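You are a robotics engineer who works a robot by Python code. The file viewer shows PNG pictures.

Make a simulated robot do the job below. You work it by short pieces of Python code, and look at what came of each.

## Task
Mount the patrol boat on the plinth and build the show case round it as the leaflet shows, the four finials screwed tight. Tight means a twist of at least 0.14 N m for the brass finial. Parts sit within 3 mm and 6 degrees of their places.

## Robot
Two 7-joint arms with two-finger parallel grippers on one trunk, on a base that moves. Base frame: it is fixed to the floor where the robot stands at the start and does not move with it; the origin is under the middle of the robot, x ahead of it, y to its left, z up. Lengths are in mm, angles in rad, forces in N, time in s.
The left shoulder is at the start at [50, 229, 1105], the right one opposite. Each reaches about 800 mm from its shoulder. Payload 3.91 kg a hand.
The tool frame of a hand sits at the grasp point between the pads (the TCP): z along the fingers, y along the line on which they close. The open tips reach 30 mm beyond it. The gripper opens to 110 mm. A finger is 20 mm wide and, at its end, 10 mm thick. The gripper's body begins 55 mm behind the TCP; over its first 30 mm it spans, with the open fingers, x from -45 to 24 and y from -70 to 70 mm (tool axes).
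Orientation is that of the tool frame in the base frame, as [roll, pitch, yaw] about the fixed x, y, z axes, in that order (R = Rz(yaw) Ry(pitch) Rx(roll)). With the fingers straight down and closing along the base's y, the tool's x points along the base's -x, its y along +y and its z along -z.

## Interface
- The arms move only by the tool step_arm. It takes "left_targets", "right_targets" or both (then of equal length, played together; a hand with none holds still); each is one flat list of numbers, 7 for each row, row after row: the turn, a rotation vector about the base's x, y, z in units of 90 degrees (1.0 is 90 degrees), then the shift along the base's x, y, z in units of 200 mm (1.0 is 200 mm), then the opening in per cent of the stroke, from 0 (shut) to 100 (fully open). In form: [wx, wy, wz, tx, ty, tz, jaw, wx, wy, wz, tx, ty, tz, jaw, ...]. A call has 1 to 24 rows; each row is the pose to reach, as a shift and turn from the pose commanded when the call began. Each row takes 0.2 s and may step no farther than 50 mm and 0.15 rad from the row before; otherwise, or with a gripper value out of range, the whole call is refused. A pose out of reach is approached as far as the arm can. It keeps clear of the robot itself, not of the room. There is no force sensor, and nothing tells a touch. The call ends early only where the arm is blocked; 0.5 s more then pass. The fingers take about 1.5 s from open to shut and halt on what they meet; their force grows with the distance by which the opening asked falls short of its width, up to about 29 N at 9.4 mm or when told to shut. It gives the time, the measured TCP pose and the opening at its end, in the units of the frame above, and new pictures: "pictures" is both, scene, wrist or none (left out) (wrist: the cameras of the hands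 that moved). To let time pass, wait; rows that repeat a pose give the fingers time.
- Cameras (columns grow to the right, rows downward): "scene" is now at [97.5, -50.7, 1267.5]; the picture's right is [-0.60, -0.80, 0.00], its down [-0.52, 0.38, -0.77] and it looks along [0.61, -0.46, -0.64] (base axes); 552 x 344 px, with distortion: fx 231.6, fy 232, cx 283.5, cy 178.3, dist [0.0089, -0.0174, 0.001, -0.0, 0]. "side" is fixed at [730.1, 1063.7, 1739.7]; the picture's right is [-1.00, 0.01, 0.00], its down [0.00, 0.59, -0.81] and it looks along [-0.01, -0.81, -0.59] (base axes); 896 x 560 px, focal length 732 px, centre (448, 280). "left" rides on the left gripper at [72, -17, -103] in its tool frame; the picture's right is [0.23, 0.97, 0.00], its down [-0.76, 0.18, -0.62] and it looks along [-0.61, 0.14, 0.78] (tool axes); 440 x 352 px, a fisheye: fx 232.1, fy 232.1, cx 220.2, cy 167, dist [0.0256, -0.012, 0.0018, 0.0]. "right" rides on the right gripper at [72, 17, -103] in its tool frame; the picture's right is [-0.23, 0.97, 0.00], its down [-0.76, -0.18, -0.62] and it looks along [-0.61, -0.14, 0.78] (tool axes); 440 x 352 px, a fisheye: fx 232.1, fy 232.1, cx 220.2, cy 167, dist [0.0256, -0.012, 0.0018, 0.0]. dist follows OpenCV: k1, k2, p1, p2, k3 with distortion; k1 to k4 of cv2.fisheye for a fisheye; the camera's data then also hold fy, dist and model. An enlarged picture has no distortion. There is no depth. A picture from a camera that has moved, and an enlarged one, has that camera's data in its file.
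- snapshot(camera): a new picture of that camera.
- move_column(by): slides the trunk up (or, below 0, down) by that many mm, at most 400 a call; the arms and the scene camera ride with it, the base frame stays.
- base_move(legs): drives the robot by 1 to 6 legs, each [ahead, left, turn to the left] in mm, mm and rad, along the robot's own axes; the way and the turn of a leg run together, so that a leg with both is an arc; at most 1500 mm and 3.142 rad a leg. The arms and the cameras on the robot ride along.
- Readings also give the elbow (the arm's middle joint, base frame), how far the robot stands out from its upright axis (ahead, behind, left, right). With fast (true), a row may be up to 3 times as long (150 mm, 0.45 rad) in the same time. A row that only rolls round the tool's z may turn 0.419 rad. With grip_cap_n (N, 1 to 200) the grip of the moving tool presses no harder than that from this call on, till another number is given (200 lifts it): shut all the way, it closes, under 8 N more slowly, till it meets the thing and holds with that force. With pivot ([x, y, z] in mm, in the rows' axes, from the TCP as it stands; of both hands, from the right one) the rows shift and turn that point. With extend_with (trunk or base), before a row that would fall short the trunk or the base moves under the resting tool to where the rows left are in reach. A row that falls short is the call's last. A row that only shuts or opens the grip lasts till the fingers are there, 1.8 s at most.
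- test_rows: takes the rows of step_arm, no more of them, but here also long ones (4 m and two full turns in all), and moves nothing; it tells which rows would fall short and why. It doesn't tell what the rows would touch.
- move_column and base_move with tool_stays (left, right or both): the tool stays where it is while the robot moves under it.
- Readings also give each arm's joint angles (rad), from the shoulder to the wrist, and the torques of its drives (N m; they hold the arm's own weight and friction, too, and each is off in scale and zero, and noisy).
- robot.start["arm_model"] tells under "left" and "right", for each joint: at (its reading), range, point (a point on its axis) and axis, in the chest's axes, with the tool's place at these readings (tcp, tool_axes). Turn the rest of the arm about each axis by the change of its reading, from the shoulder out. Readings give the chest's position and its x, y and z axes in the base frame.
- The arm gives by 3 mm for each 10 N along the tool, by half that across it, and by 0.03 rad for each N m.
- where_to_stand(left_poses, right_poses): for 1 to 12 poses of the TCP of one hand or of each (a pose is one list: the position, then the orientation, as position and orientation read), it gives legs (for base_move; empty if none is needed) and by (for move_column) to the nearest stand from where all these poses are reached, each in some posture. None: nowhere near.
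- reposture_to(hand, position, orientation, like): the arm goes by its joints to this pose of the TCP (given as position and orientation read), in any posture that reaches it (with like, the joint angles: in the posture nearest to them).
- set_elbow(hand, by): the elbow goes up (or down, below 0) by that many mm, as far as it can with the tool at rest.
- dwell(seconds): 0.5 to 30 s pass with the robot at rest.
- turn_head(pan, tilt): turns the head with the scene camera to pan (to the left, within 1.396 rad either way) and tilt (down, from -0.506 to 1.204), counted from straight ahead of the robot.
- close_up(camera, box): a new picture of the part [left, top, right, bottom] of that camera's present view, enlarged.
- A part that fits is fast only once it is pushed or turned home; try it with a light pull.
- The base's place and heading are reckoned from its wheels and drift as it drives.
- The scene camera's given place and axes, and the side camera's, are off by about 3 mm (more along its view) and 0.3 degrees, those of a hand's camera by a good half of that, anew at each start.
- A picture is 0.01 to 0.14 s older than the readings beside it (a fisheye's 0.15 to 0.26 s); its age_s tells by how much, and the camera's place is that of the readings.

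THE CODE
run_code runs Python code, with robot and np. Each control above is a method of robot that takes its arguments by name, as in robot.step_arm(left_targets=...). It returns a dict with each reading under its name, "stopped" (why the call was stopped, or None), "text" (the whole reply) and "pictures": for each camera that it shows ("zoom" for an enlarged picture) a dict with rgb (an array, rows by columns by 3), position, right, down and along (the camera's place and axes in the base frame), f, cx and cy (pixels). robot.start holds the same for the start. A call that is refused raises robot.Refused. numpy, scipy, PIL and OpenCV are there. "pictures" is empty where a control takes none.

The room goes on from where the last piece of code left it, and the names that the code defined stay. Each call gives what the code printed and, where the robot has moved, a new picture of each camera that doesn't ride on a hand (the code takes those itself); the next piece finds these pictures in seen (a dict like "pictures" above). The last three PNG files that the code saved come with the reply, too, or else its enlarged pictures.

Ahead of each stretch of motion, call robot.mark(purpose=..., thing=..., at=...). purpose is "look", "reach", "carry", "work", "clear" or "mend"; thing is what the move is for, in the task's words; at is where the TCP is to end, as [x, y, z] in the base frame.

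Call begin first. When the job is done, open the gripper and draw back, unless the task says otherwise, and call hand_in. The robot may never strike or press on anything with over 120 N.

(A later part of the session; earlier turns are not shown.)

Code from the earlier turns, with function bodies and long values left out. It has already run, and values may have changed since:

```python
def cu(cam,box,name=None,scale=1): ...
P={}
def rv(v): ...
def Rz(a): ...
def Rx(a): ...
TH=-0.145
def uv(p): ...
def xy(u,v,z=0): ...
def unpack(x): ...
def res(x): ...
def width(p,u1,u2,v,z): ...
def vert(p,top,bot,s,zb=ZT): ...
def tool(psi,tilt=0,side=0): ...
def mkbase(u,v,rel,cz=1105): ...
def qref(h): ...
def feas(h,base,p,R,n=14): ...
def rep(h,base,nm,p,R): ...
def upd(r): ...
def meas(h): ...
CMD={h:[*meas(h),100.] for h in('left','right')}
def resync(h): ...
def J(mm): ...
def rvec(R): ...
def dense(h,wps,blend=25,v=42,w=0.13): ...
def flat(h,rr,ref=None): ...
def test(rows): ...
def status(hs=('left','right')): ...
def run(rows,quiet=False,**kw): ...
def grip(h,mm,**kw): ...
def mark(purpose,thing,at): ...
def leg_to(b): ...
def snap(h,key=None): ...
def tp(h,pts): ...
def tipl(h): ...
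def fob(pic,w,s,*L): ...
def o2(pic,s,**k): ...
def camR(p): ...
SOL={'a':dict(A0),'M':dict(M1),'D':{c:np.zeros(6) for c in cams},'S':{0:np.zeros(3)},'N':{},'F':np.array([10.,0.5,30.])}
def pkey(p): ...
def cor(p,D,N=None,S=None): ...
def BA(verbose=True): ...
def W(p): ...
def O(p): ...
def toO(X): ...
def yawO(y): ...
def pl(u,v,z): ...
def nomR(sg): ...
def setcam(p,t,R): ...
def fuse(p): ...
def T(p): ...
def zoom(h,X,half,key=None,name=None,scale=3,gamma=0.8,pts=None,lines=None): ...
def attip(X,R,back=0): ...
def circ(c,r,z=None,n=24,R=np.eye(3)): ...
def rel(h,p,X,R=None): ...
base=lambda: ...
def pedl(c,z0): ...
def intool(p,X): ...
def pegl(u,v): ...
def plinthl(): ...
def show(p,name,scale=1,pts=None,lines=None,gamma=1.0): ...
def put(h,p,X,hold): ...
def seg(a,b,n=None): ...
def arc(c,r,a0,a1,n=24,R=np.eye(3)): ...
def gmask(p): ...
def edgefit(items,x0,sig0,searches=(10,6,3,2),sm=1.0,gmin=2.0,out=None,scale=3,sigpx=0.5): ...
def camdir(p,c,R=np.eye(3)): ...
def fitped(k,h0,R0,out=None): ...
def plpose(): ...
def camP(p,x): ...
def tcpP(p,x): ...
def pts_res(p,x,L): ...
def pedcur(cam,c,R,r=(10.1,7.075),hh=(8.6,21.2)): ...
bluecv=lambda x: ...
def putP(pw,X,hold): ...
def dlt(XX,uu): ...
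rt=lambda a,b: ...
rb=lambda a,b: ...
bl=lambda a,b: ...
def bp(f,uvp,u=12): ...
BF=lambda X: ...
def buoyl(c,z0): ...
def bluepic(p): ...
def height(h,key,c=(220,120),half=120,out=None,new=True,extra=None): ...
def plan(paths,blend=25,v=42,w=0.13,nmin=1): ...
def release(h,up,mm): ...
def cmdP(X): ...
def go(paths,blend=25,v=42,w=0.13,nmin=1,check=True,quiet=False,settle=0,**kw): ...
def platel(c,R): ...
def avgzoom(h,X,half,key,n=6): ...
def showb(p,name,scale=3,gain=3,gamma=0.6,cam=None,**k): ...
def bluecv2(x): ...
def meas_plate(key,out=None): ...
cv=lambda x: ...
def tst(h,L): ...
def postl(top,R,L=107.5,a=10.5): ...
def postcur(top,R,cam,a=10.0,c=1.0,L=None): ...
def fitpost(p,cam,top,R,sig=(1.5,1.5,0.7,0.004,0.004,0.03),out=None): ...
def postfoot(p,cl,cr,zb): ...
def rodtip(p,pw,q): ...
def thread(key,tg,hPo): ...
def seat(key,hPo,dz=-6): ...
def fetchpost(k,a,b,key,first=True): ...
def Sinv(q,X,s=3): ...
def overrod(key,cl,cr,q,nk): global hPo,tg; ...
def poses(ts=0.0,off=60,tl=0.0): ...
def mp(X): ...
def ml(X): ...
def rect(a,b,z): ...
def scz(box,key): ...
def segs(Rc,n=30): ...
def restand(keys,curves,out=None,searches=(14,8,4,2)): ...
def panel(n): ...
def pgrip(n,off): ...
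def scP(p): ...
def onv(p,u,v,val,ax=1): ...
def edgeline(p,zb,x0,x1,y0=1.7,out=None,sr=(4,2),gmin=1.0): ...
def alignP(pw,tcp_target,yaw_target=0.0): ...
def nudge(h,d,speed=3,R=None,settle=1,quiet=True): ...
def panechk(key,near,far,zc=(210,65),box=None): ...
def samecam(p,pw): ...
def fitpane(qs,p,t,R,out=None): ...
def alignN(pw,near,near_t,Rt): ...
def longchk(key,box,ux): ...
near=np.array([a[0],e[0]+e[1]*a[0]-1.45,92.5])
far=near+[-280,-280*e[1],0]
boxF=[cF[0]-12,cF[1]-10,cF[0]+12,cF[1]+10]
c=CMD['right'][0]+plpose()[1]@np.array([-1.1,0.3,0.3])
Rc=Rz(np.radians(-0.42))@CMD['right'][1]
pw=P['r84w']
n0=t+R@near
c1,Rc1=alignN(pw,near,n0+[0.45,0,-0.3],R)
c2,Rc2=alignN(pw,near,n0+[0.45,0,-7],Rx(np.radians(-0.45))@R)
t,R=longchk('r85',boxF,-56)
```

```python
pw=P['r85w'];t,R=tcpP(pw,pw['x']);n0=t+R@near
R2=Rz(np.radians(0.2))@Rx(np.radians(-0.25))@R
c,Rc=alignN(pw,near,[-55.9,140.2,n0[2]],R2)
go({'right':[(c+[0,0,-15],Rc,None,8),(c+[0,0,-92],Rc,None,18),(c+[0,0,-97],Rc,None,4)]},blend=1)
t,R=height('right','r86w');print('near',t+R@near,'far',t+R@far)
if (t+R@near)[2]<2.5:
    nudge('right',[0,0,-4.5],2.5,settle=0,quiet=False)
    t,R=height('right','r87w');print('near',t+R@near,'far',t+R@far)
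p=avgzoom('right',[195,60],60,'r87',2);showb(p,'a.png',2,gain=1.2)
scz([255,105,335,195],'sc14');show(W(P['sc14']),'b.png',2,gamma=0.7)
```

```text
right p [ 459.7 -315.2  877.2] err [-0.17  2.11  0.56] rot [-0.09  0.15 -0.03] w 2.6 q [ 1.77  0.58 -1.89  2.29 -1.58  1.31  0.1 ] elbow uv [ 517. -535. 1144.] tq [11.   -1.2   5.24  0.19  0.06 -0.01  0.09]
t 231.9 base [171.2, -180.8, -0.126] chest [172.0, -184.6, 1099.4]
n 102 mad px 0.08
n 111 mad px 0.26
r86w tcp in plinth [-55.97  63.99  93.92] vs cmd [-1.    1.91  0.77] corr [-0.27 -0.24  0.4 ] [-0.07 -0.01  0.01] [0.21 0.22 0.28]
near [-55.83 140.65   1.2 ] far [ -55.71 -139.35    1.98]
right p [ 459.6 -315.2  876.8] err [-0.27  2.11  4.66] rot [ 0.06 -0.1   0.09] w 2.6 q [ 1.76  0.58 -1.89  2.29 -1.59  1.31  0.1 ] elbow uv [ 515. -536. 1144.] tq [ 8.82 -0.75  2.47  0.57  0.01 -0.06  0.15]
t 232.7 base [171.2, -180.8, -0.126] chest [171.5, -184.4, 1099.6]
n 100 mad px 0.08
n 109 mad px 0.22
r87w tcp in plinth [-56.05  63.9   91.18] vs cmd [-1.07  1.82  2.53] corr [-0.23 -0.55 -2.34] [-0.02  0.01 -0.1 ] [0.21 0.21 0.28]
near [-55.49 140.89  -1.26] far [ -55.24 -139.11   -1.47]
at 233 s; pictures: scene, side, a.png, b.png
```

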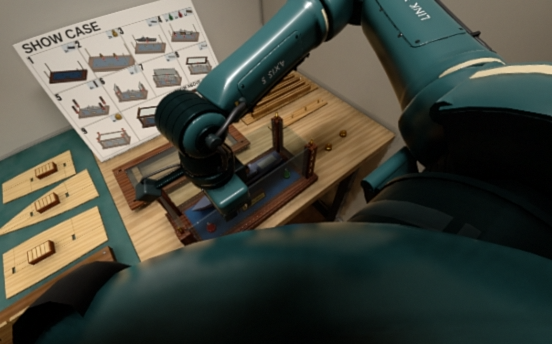

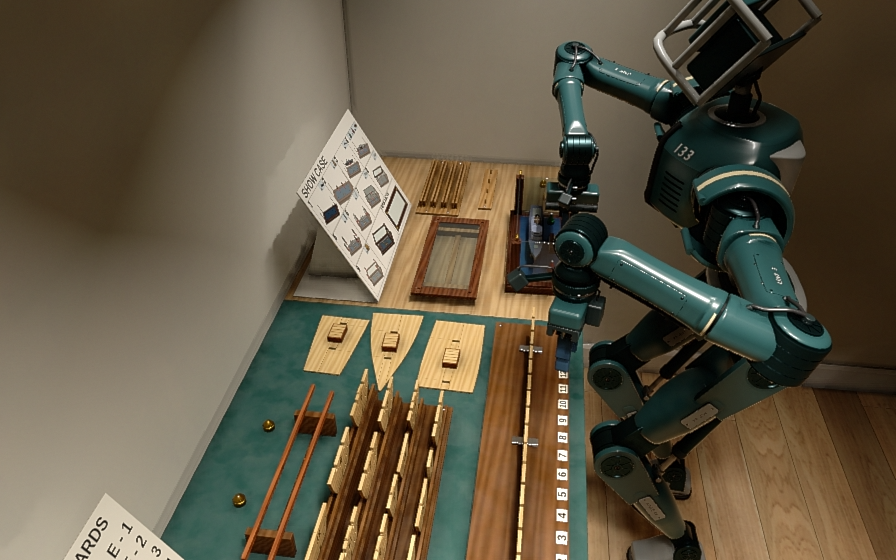

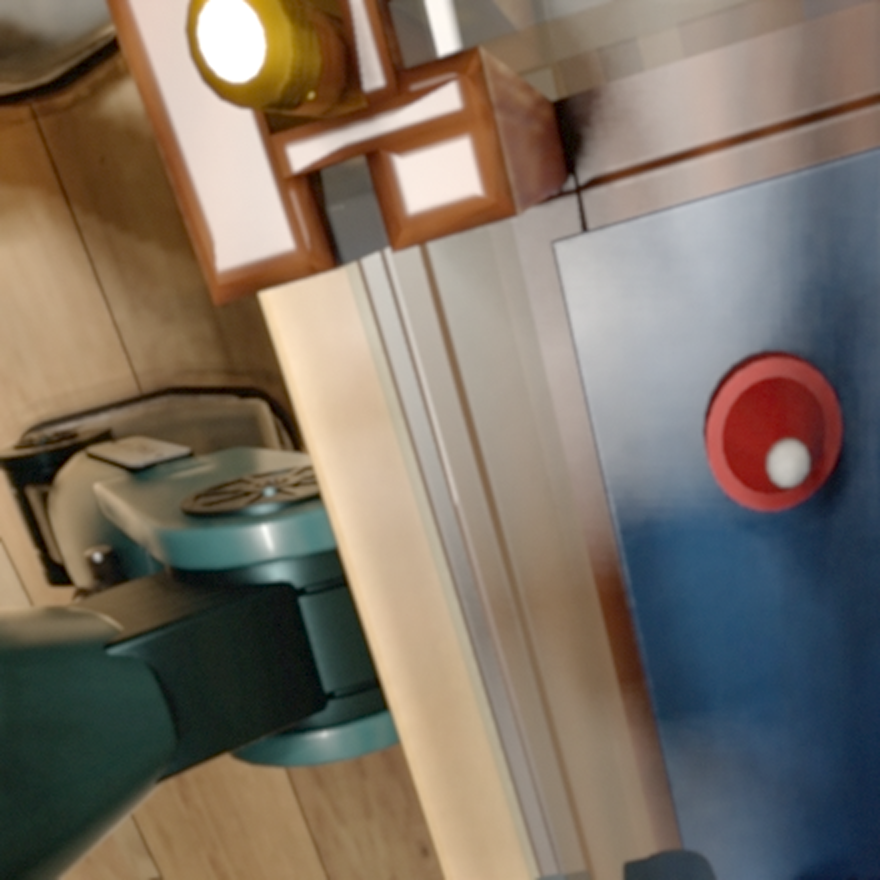

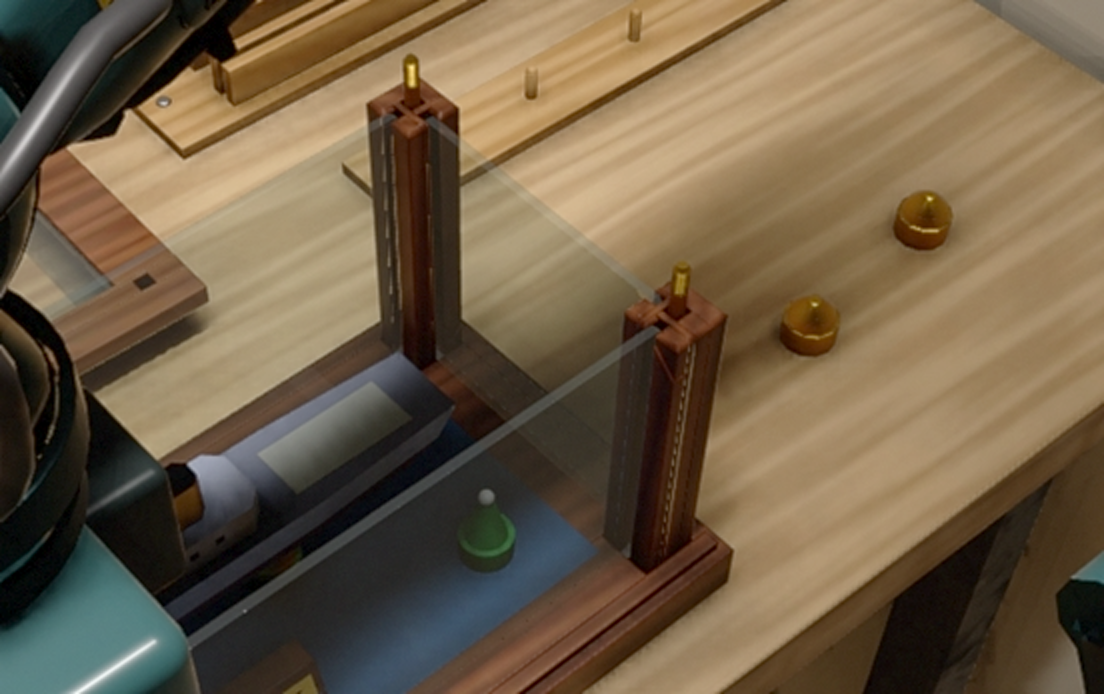

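```python
SOL['S'][3]=SOL['S'][2]+np.array([-0.3,0.6,-0.002]);PYO=yawO(SOL['a']['pyaw']);LYO=yawO(SOL['a']['lyaw']);LC=toO(ml([0,0,0]));print(uv(LC),LYO-TH,PYO-TH)
BETA=np.radians(45);DD=6.5;WW=DD+8/np.cos(BETA)
def lidgrip(h,C,yaw,back=0,dn=0):
    s=1 if h=='right' else -1;R=tool(yaw,0,s*BETA);f=R[:,2];n=-s*R[:,1]
    E=C+Rz(yaw)@np.array([0,-s*161.3,-7.9]);return E+(DD-30-back)*f+(WW/2+dn)*n,R
b=base()
for h in('right','left'):
    for nm,C,y in (('lid',LC,LYO),('up',LC+[0,0,145],LYO),('over',cmdP([0,0,135]),PYO),('on',cmdP([0,0,111]),PYO)):
        p_,R_=lidgrip(h,C,y);print(uv(p_).round(0),end=' ');rep(h,b,nm,p_,R_)
q=cu('side',[400,200,510,320]);q['cam']='side';P['sdL']=q
def gripl(p_,R_,w):
    bx=lambda x0,x1,y0,y1,z0,z1:[np.array([p_+R_@np.array(v_) for v_ in ((x,y0,z0),(x,y1,z0),(x,y1,z1),(x,y0,z1),(x,y0,z0))]) for x in(x0,x1)]
    return bx(-10,10,w/2,w/2+10,30,-55)+bx(-10,10,-w/2,-w/2-10,30,-55)+bx(-22,22,-56,56,-55,-120)
show(O(q),'a.png',1.5,gamma=0.7)
p=scz([100,20,240,170],'sc15');show(W(p),'b.png',2.5,gamma=0.8)
q=cu('side',[310,130,560,400]);q['cam']='side';show(O(q),'c.png',1.5,gamma=0.7,lines=gripl(*lidgrip('left',LC,LYO),24)+gripl(*lidgrip('right',LC,LYO),24))
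```

```text
[ 759.52 -246.35  783.38] 0.006994978119235745 0.03612572544278557
[ 761. -418.  798.] right lid d=563 margin 0.79 [ 1.29  0.77 -1.65  0.93 -0.73  1.21 -0.13] elbow v -584..-542 z 934..1032
[ 761. -418.  943.] right up d=539 margin 0.71 [ 1.68  0.86 -1.85  1.12 -0.63  1.3   0.07] elbow v -607..-538 z 964..1192
[ 565. -480.  934.] right over d=394 margin 0.64 [ 0.24  1.5  -0.28  1.87 -0.89  1.34  0.2 ] elbow v -695..-624 z 911..1098
[ 565. -480.  910.] right on d=397 margin 0.65 [ 0.71  1.53 -0.86  1.86 -0.86  1.26  0.12] elbow v -695..-626 z 909..1164
[758. -75. 798.] left lid d=541 margin 0.90 [ 1.26  0.5  -1.57  1.1  -0.96  0.96  0.26] elbow v 150..208 z 905..1058
[758. -75. 943.] left up d=515 margin 0.92 [ 1.52  0.58 -1.56  1.27 -0.93  1.09  0.5 ] elbow v 173..230 z 964..1108
[ 552. -137.  934.] left over d=315 margin 0.32 [ 2.05  0.66 -2.23  2.19 -1.04  0.33  1.06] elbow v 199..286 z 881..1207
[ 552. -137.  910.] left on d=318 margin 0.34 [ 1.61  0.79 -1.82  2.18 -1.48  0.6   1.3 ] elbow v 195..286 z 866..1208
at 233 s; pictures: a.png, b.png, c.png
```

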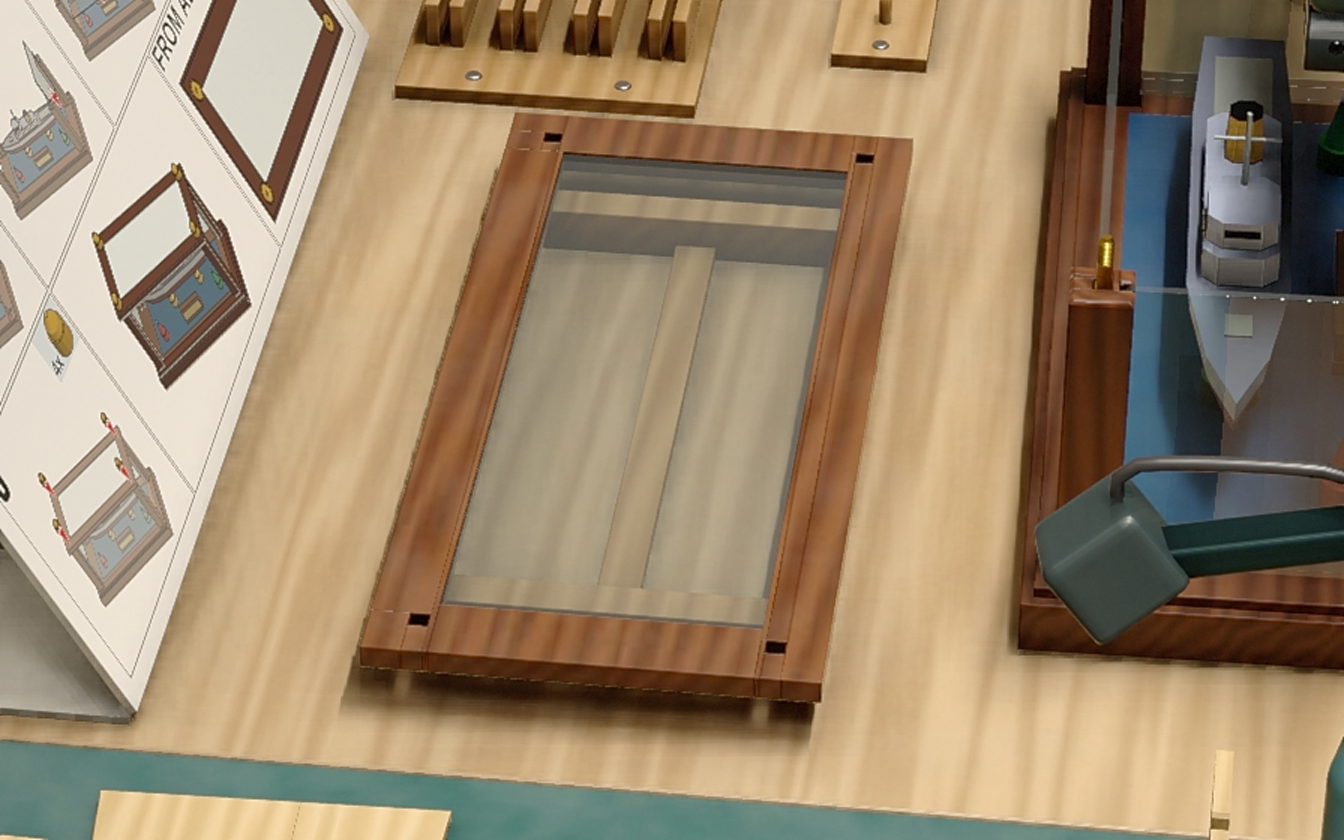

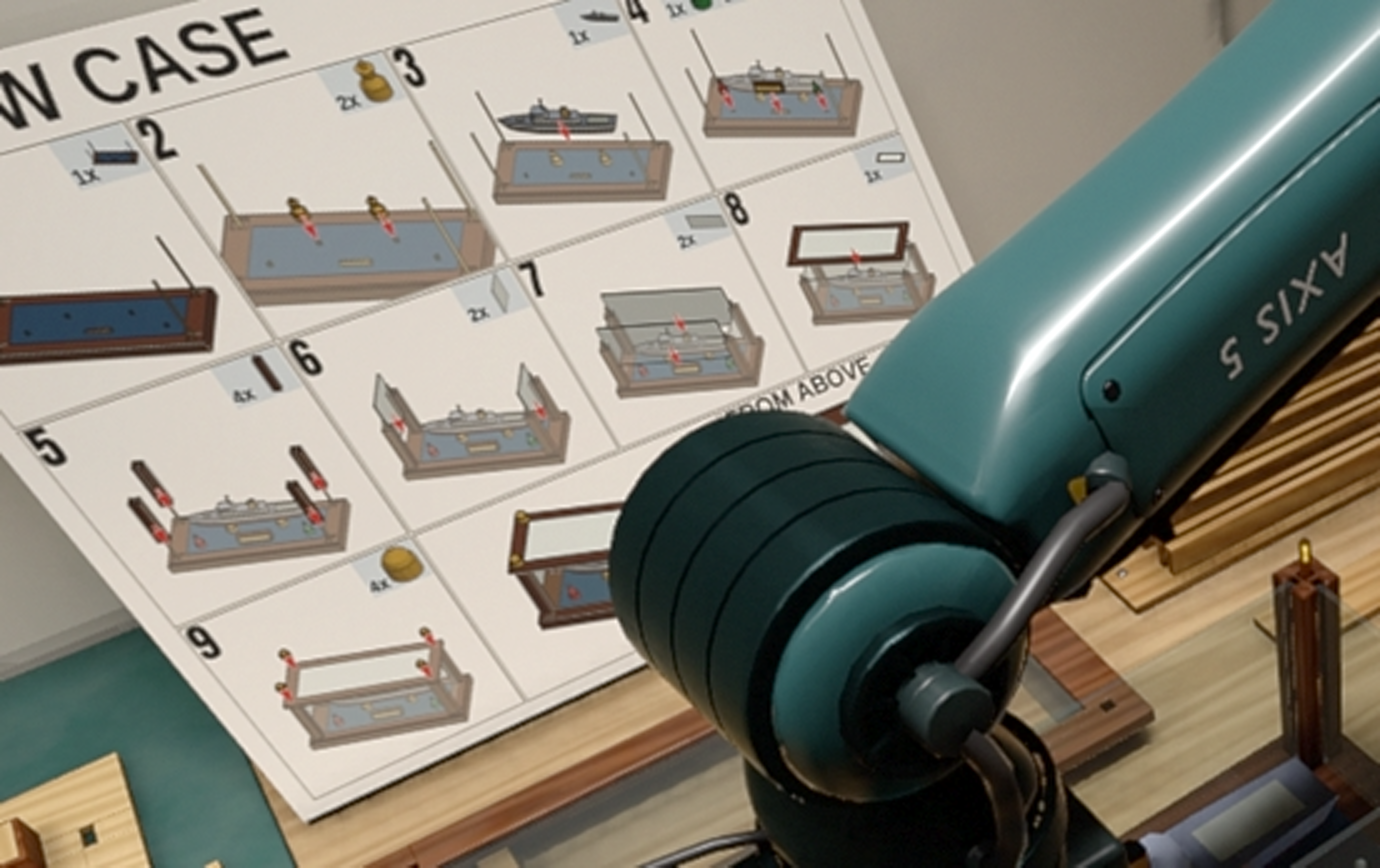

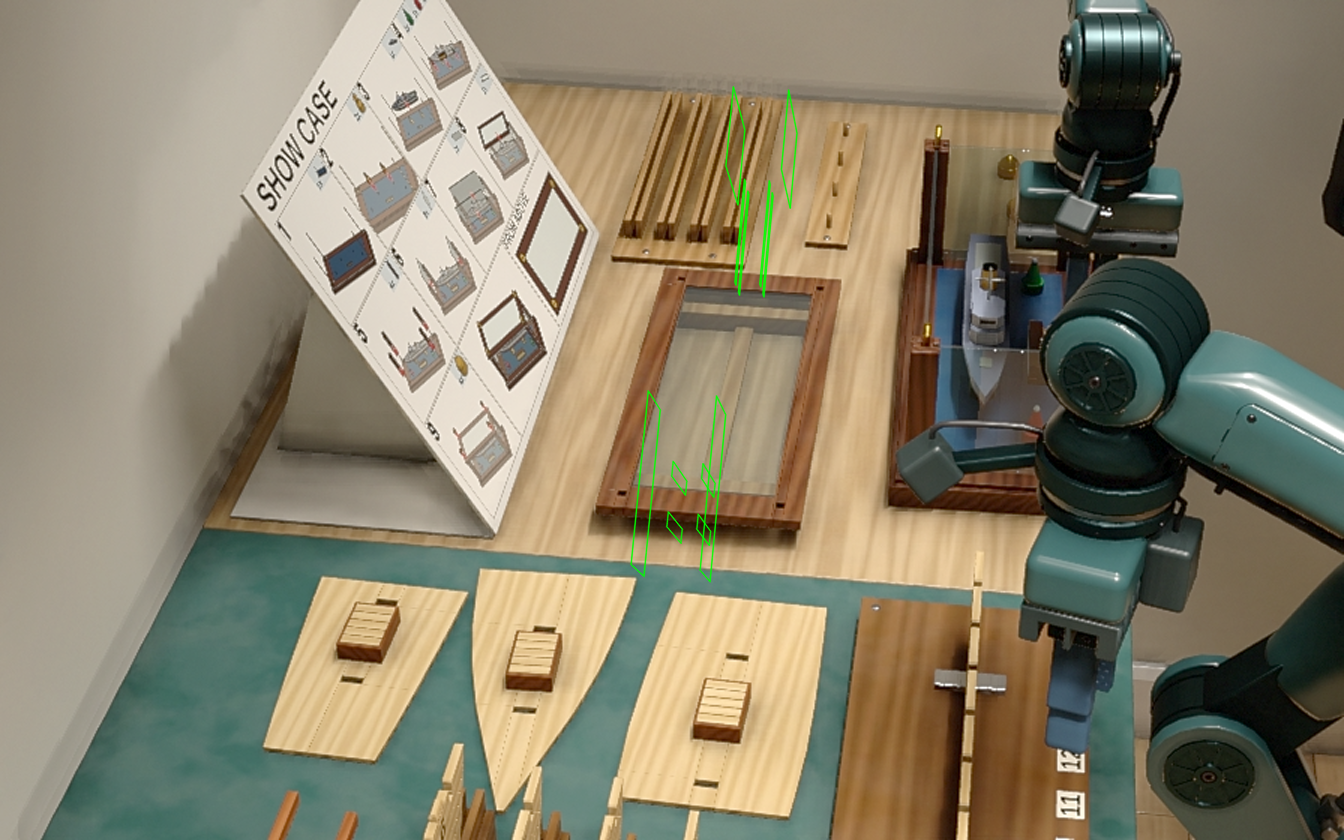

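```python
mark('clear','long pane',CMD['right'][0]+[0,0,80]);release('right',4,13)
c=CMD['right'][0];pr,Rr=lidgrip('right',LC,LYO,30,0.5);pl_,Rl=lidgrip('left',LC,LYO,30,0.5)
mark('reach','lid',lidgrip('right',LC,LYO)[0])
paths={'right':[(c+[0,0,85],None,J(15)),(xy(690,-400,965),tool(LYO+0.4,0,0.4),J(22)),(pr+xy(0,-18,50),Rr,J(24)),(pr,Rr,J(24))],
       'left':[(xy(690,90,960),tool(LYO-0.05,0,-0.45),J(30)),(pl_+xy(0,20,50),Rl,J(24)),(pl_,Rl,J(24))]}
go(paths,blend=35,settle=1)
for h,k in(('right','r88'),('left','l88')):
    p=zoom(h,[220,150],150,k);show(O(p),k[0]+'.png',3,gamma=0.8,lines=[toO(ml(rect(71.7,161.3,0))),toO(ml(rect(71.7,161.3,-7.9)))])
```

```text
right p [ 689.7 -544.7  820.2] err [ 0.23 -0.54  0.24] rot [0.21 0.2  0.34] w 23.8 q [ 1.37  0.79 -1.75  0.91 -0.65  1.26 -0.16] elbow uv [ 479. -587. 1051.] tq [15.17  1.32  5.09  0.29  0.65 -0.02  0.12]
left p [ 741.4 -162.7  818.7] err [-1.03  0.16 -1.26] rot [ 0.22 -0.03  0.  ] w 24.5 q [ 1.16  0.55 -1.31  1.15 -1.18  1.1   0.34] elbow uv [492. 217. 995.] tq [14.73  1.65  5.94  3.19  0.44 -0.18  0.04]
t 238.3 base [171.2, -180.8, -0.126] chest [170.9, -183.6, 1100.8]
at 238 s; pictures: scene, side, r.png, l.png
```

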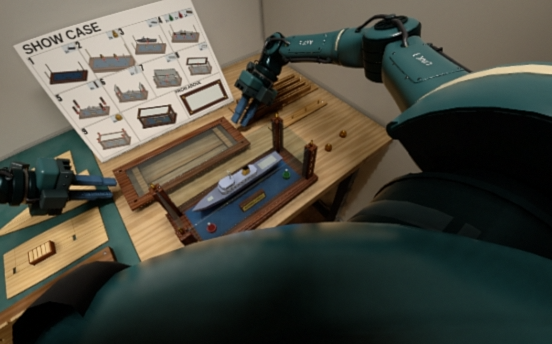

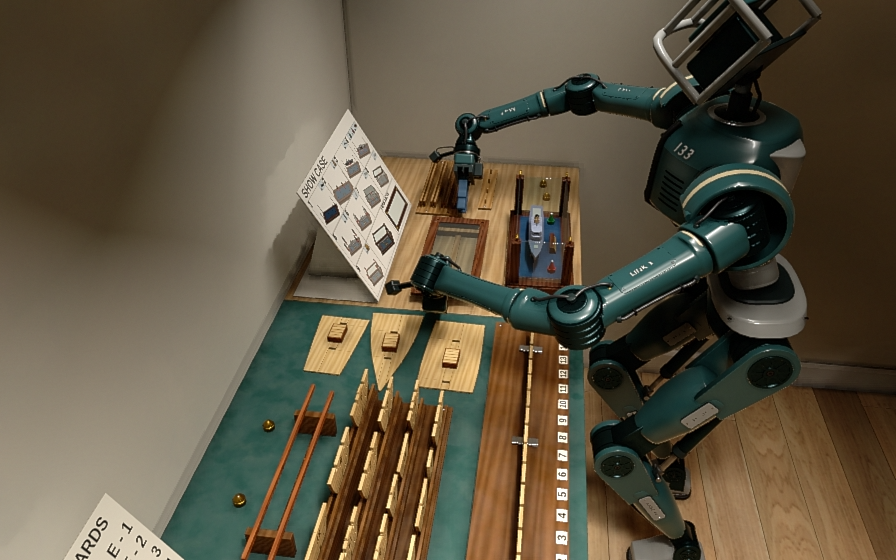

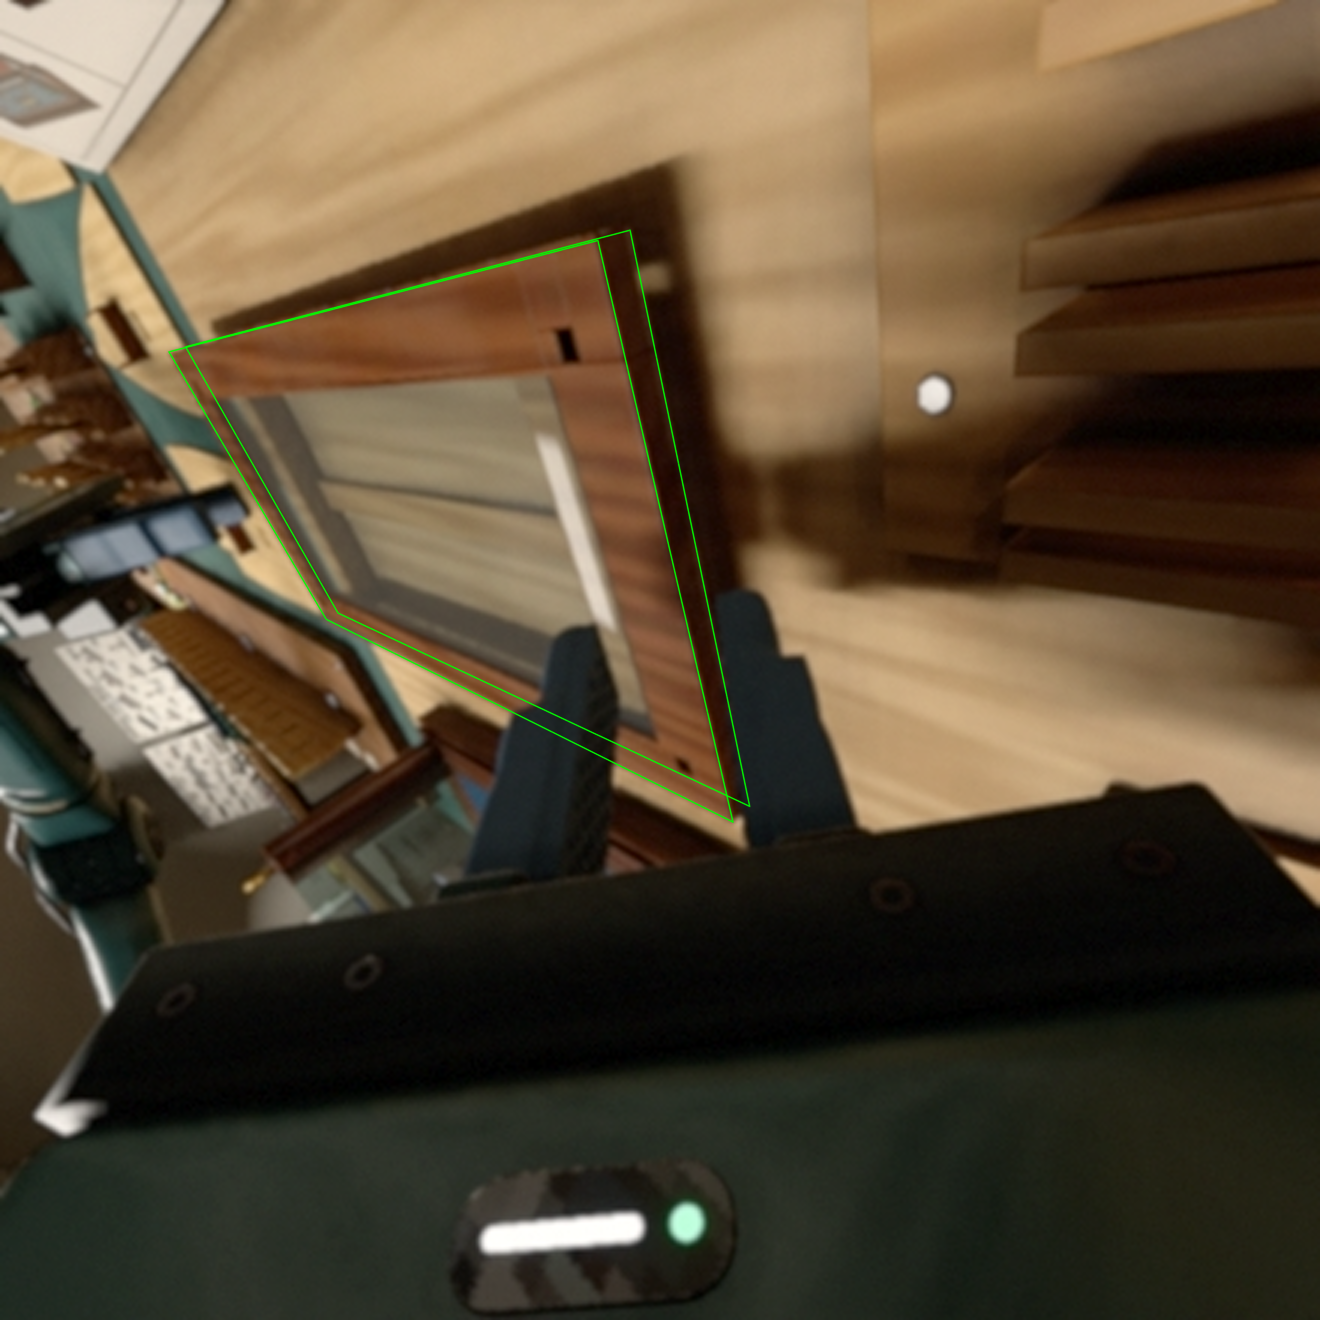

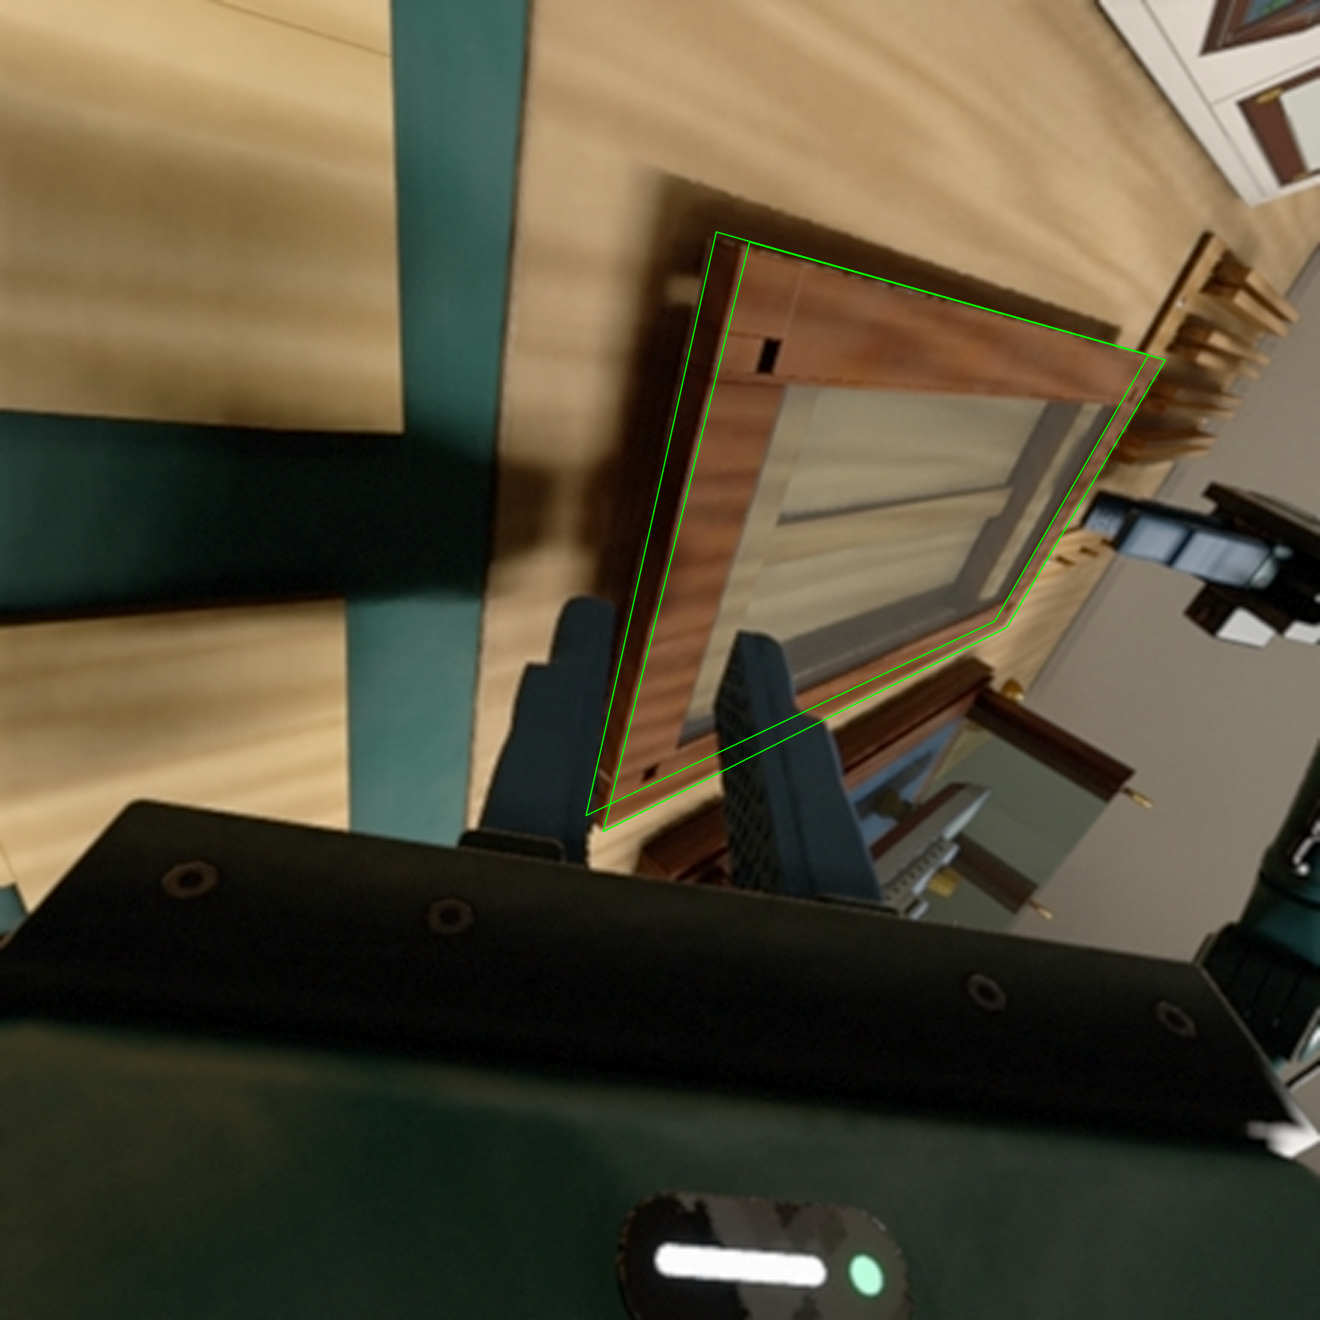

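```python
def lidcurves(h,g=(52,136)):
    s=-1 if h=='right' else 1;a,b=71.7,161.3
    return [seg([-a,s*b,0],[a,s*b,0],40),seg([a,s*b,0],[a,-s*b*0.9,0],50),seg([-a,s*b,0],[-a,-s*b*0.9,0],40),seg([-a,-s*b,0],[a,-s*b,0],20),
            seg([-g[0],s*g[1],0],[g[0],s*g[1],0],30),seg([g[0],s*g[1],0],[g[0],-s*g[1],0],40)]
def lidfit(h,key,Ct,Rt,out=None,g0=(52,136),sg=(1e-3,1e-3),searches=(5,3,2),pri=(1.5,1.5,1.5,.004,.004,.004)):
    "lid pose in the tool frame, from the guess Ct,Rt (tool frame); turns about the near end"
    p=P[key];q=T(p);s=-1 if h=='right' else 1;E=np.array([0,s*161.3,0])
    def pose(x): R=Rt@rv(x[3:6]);return Ct+Rt@(E+x[:3])-R@E,R
    def cv(x): C,R=pose(x);return [C+c@R.T for c in lidcurves(h,x[6:8])]
    x,sd=edgefit([(p,lambda x:q,cv,True)],np.r_[np.zeros(6),g0],np.r_[pri,sg],searches=searches,out=[out],gmin=2)
    print(key,'end shift',x[:3],np.degrees(x[3:6]),x[6:],sd[:3]);return pose(x)
LT={}
for h,k in(('right','r88'),('left','l88')):
    p=avgzoom(h,[220,130],120,k+'z',3);t,R=p['tcp']
    LT[h]=lidfit(h,k+'z',R.T@(LC-t),R.T@Rz(LYO),out=k[0]+'.png',sg=(2,2))
    s=-1 if h=='right' else 1;C,Rl_=LT[h];print(h,'E in tool',C+Rl_@[0,s*161.3,-7.9],'want',[0,-s*(WW/2+0.5),60-DD])
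```

```text
n 199 mad px 0.17
r88z end shift [ 1.32 -1.24  1.02] [-0.14 -0.02  0.26] [ 50.55 132.11] [0.06 0.26 0.2 ]
right E in tool [ 1.38  9.98 52.24] want [0, np.float64(9.40685424949238), 53.5]
n 194 mad px 0.18
l88z end shift [-0.77 -0.06 -1.19] [-0.04 -0.22  0.22] [ 50.71 135.33] [0.06 0.26 0.2 ]
left E in tool [-0.02 -8.89 53.93] want [0, np.float64(-9.40685424949238), 53.5]
at 238 s; pictures: r.png, l.png
```

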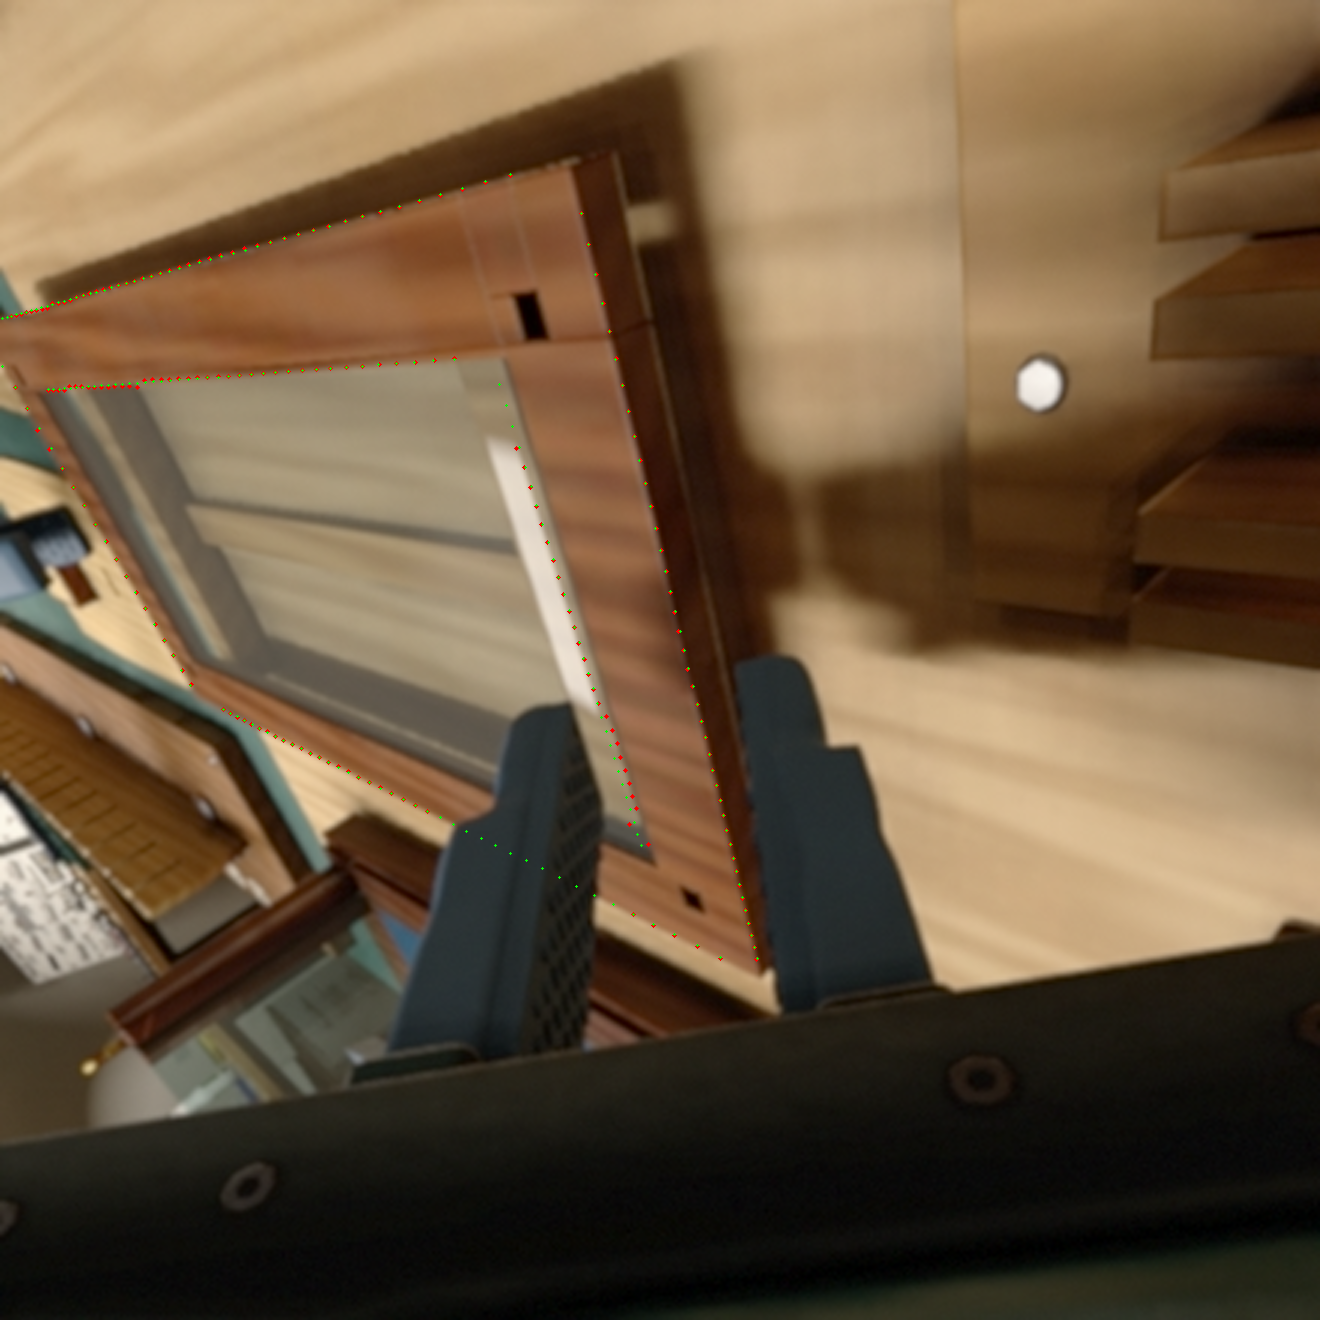

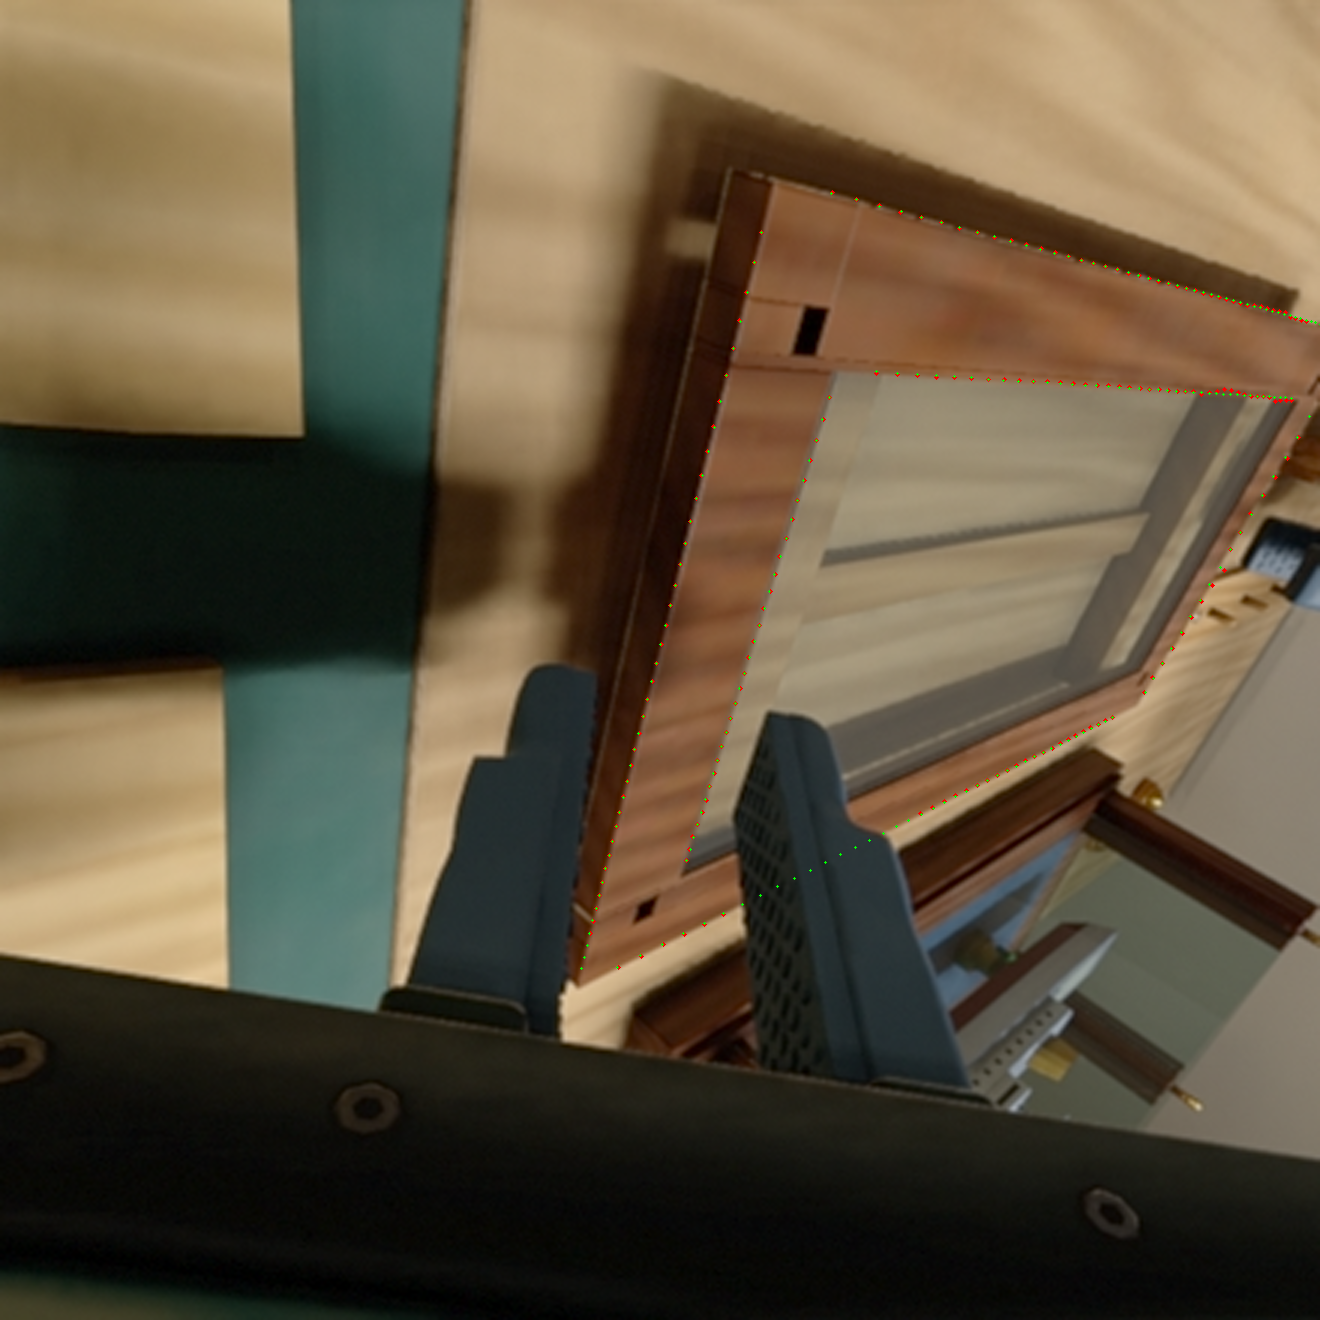

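```python
paths={}
for h in('right','left'):
    s=-1 if h=='right' else 1;C,Rl_=LT[h];E=C+Rl_@[0,s*161.3,-7.9];d=E-np.array([0,-s*(WW/2+0.4),30-DD])
    R=meas(h)[1];lat=R@np.array([d[0]*0.6,d[1],0]);c=CMD[h][0]+lat
    paths[h]=[(c+R[:,2]*12,None,None,10),(c+R[:,2]*d[2],None,None,7)]
go(paths,blend=3,settle=1)
for h,k in(('right','r89'),('left','l89')):
    p=avgzoom(h,[220,130],120,k,3);t0,R0=P[k[0]+'88z']['tcp'];t,R=p['tcp'];C,Rl_=LT[h]
    LT[h]=lidfit(h,k,R.T@(t0+R0@C-t),R.T@R0@Rl_,out=k[0]+'.png',g0=(50.65,135.3))
    s=-1 if h=='right' else 1;C,Rl_=LT[h];print(h,'E in tool',C+Rl_@[0,s*161.3,-7.9])
```

```text
right p [ 693.4 -525.7  798.7] err [ 0.57 -1.18 -0.52] rot [0.21 0.2  0.34] w 23.8 q [ 1.33  0.76 -1.75  0.91 -0.65  1.21 -0.16] elbow uv [ 485. -579. 1042.] tq [14.79  0.61  5.12  0.05  0.76  0.13  0.05]
left p [ 738.1 -182.6  798.1] err [-1.33  1.78 -0.56] rot [ 0.33 -0.05  0.  ] w 24.5 q [ 1.13  0.49 -1.32  1.1  -1.19  1.06  0.33] elbow uv [499. 206. 984.] tq [14.61  1.49  5.97  2.87  0.55 -0.14 -0.01]
t 239.8 base [171.2, -180.8, -0.126] chest [170.9, -183.6, 1100.8]
n 157 mad px 0.26
r89 end shift [ 0.03 -0.02 -1.04] [ 0.09 -0.12 -0.02] [ 50.65 135.3 ] [0.06 0.32 0.25]
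right E in tool [ 0.63  9.43 24.28]
n 159 mad px 0.37
l89 end shift [ 1.29  0.5  -0.18] [-0.03  0.24 -0.05] [ 50.65 135.3 ] [0.06 0.31 0.23]
left E in tool [ 0.77 -9.38 24.58]
at 240 s; pictures: scene, side, r.png, l.png
```

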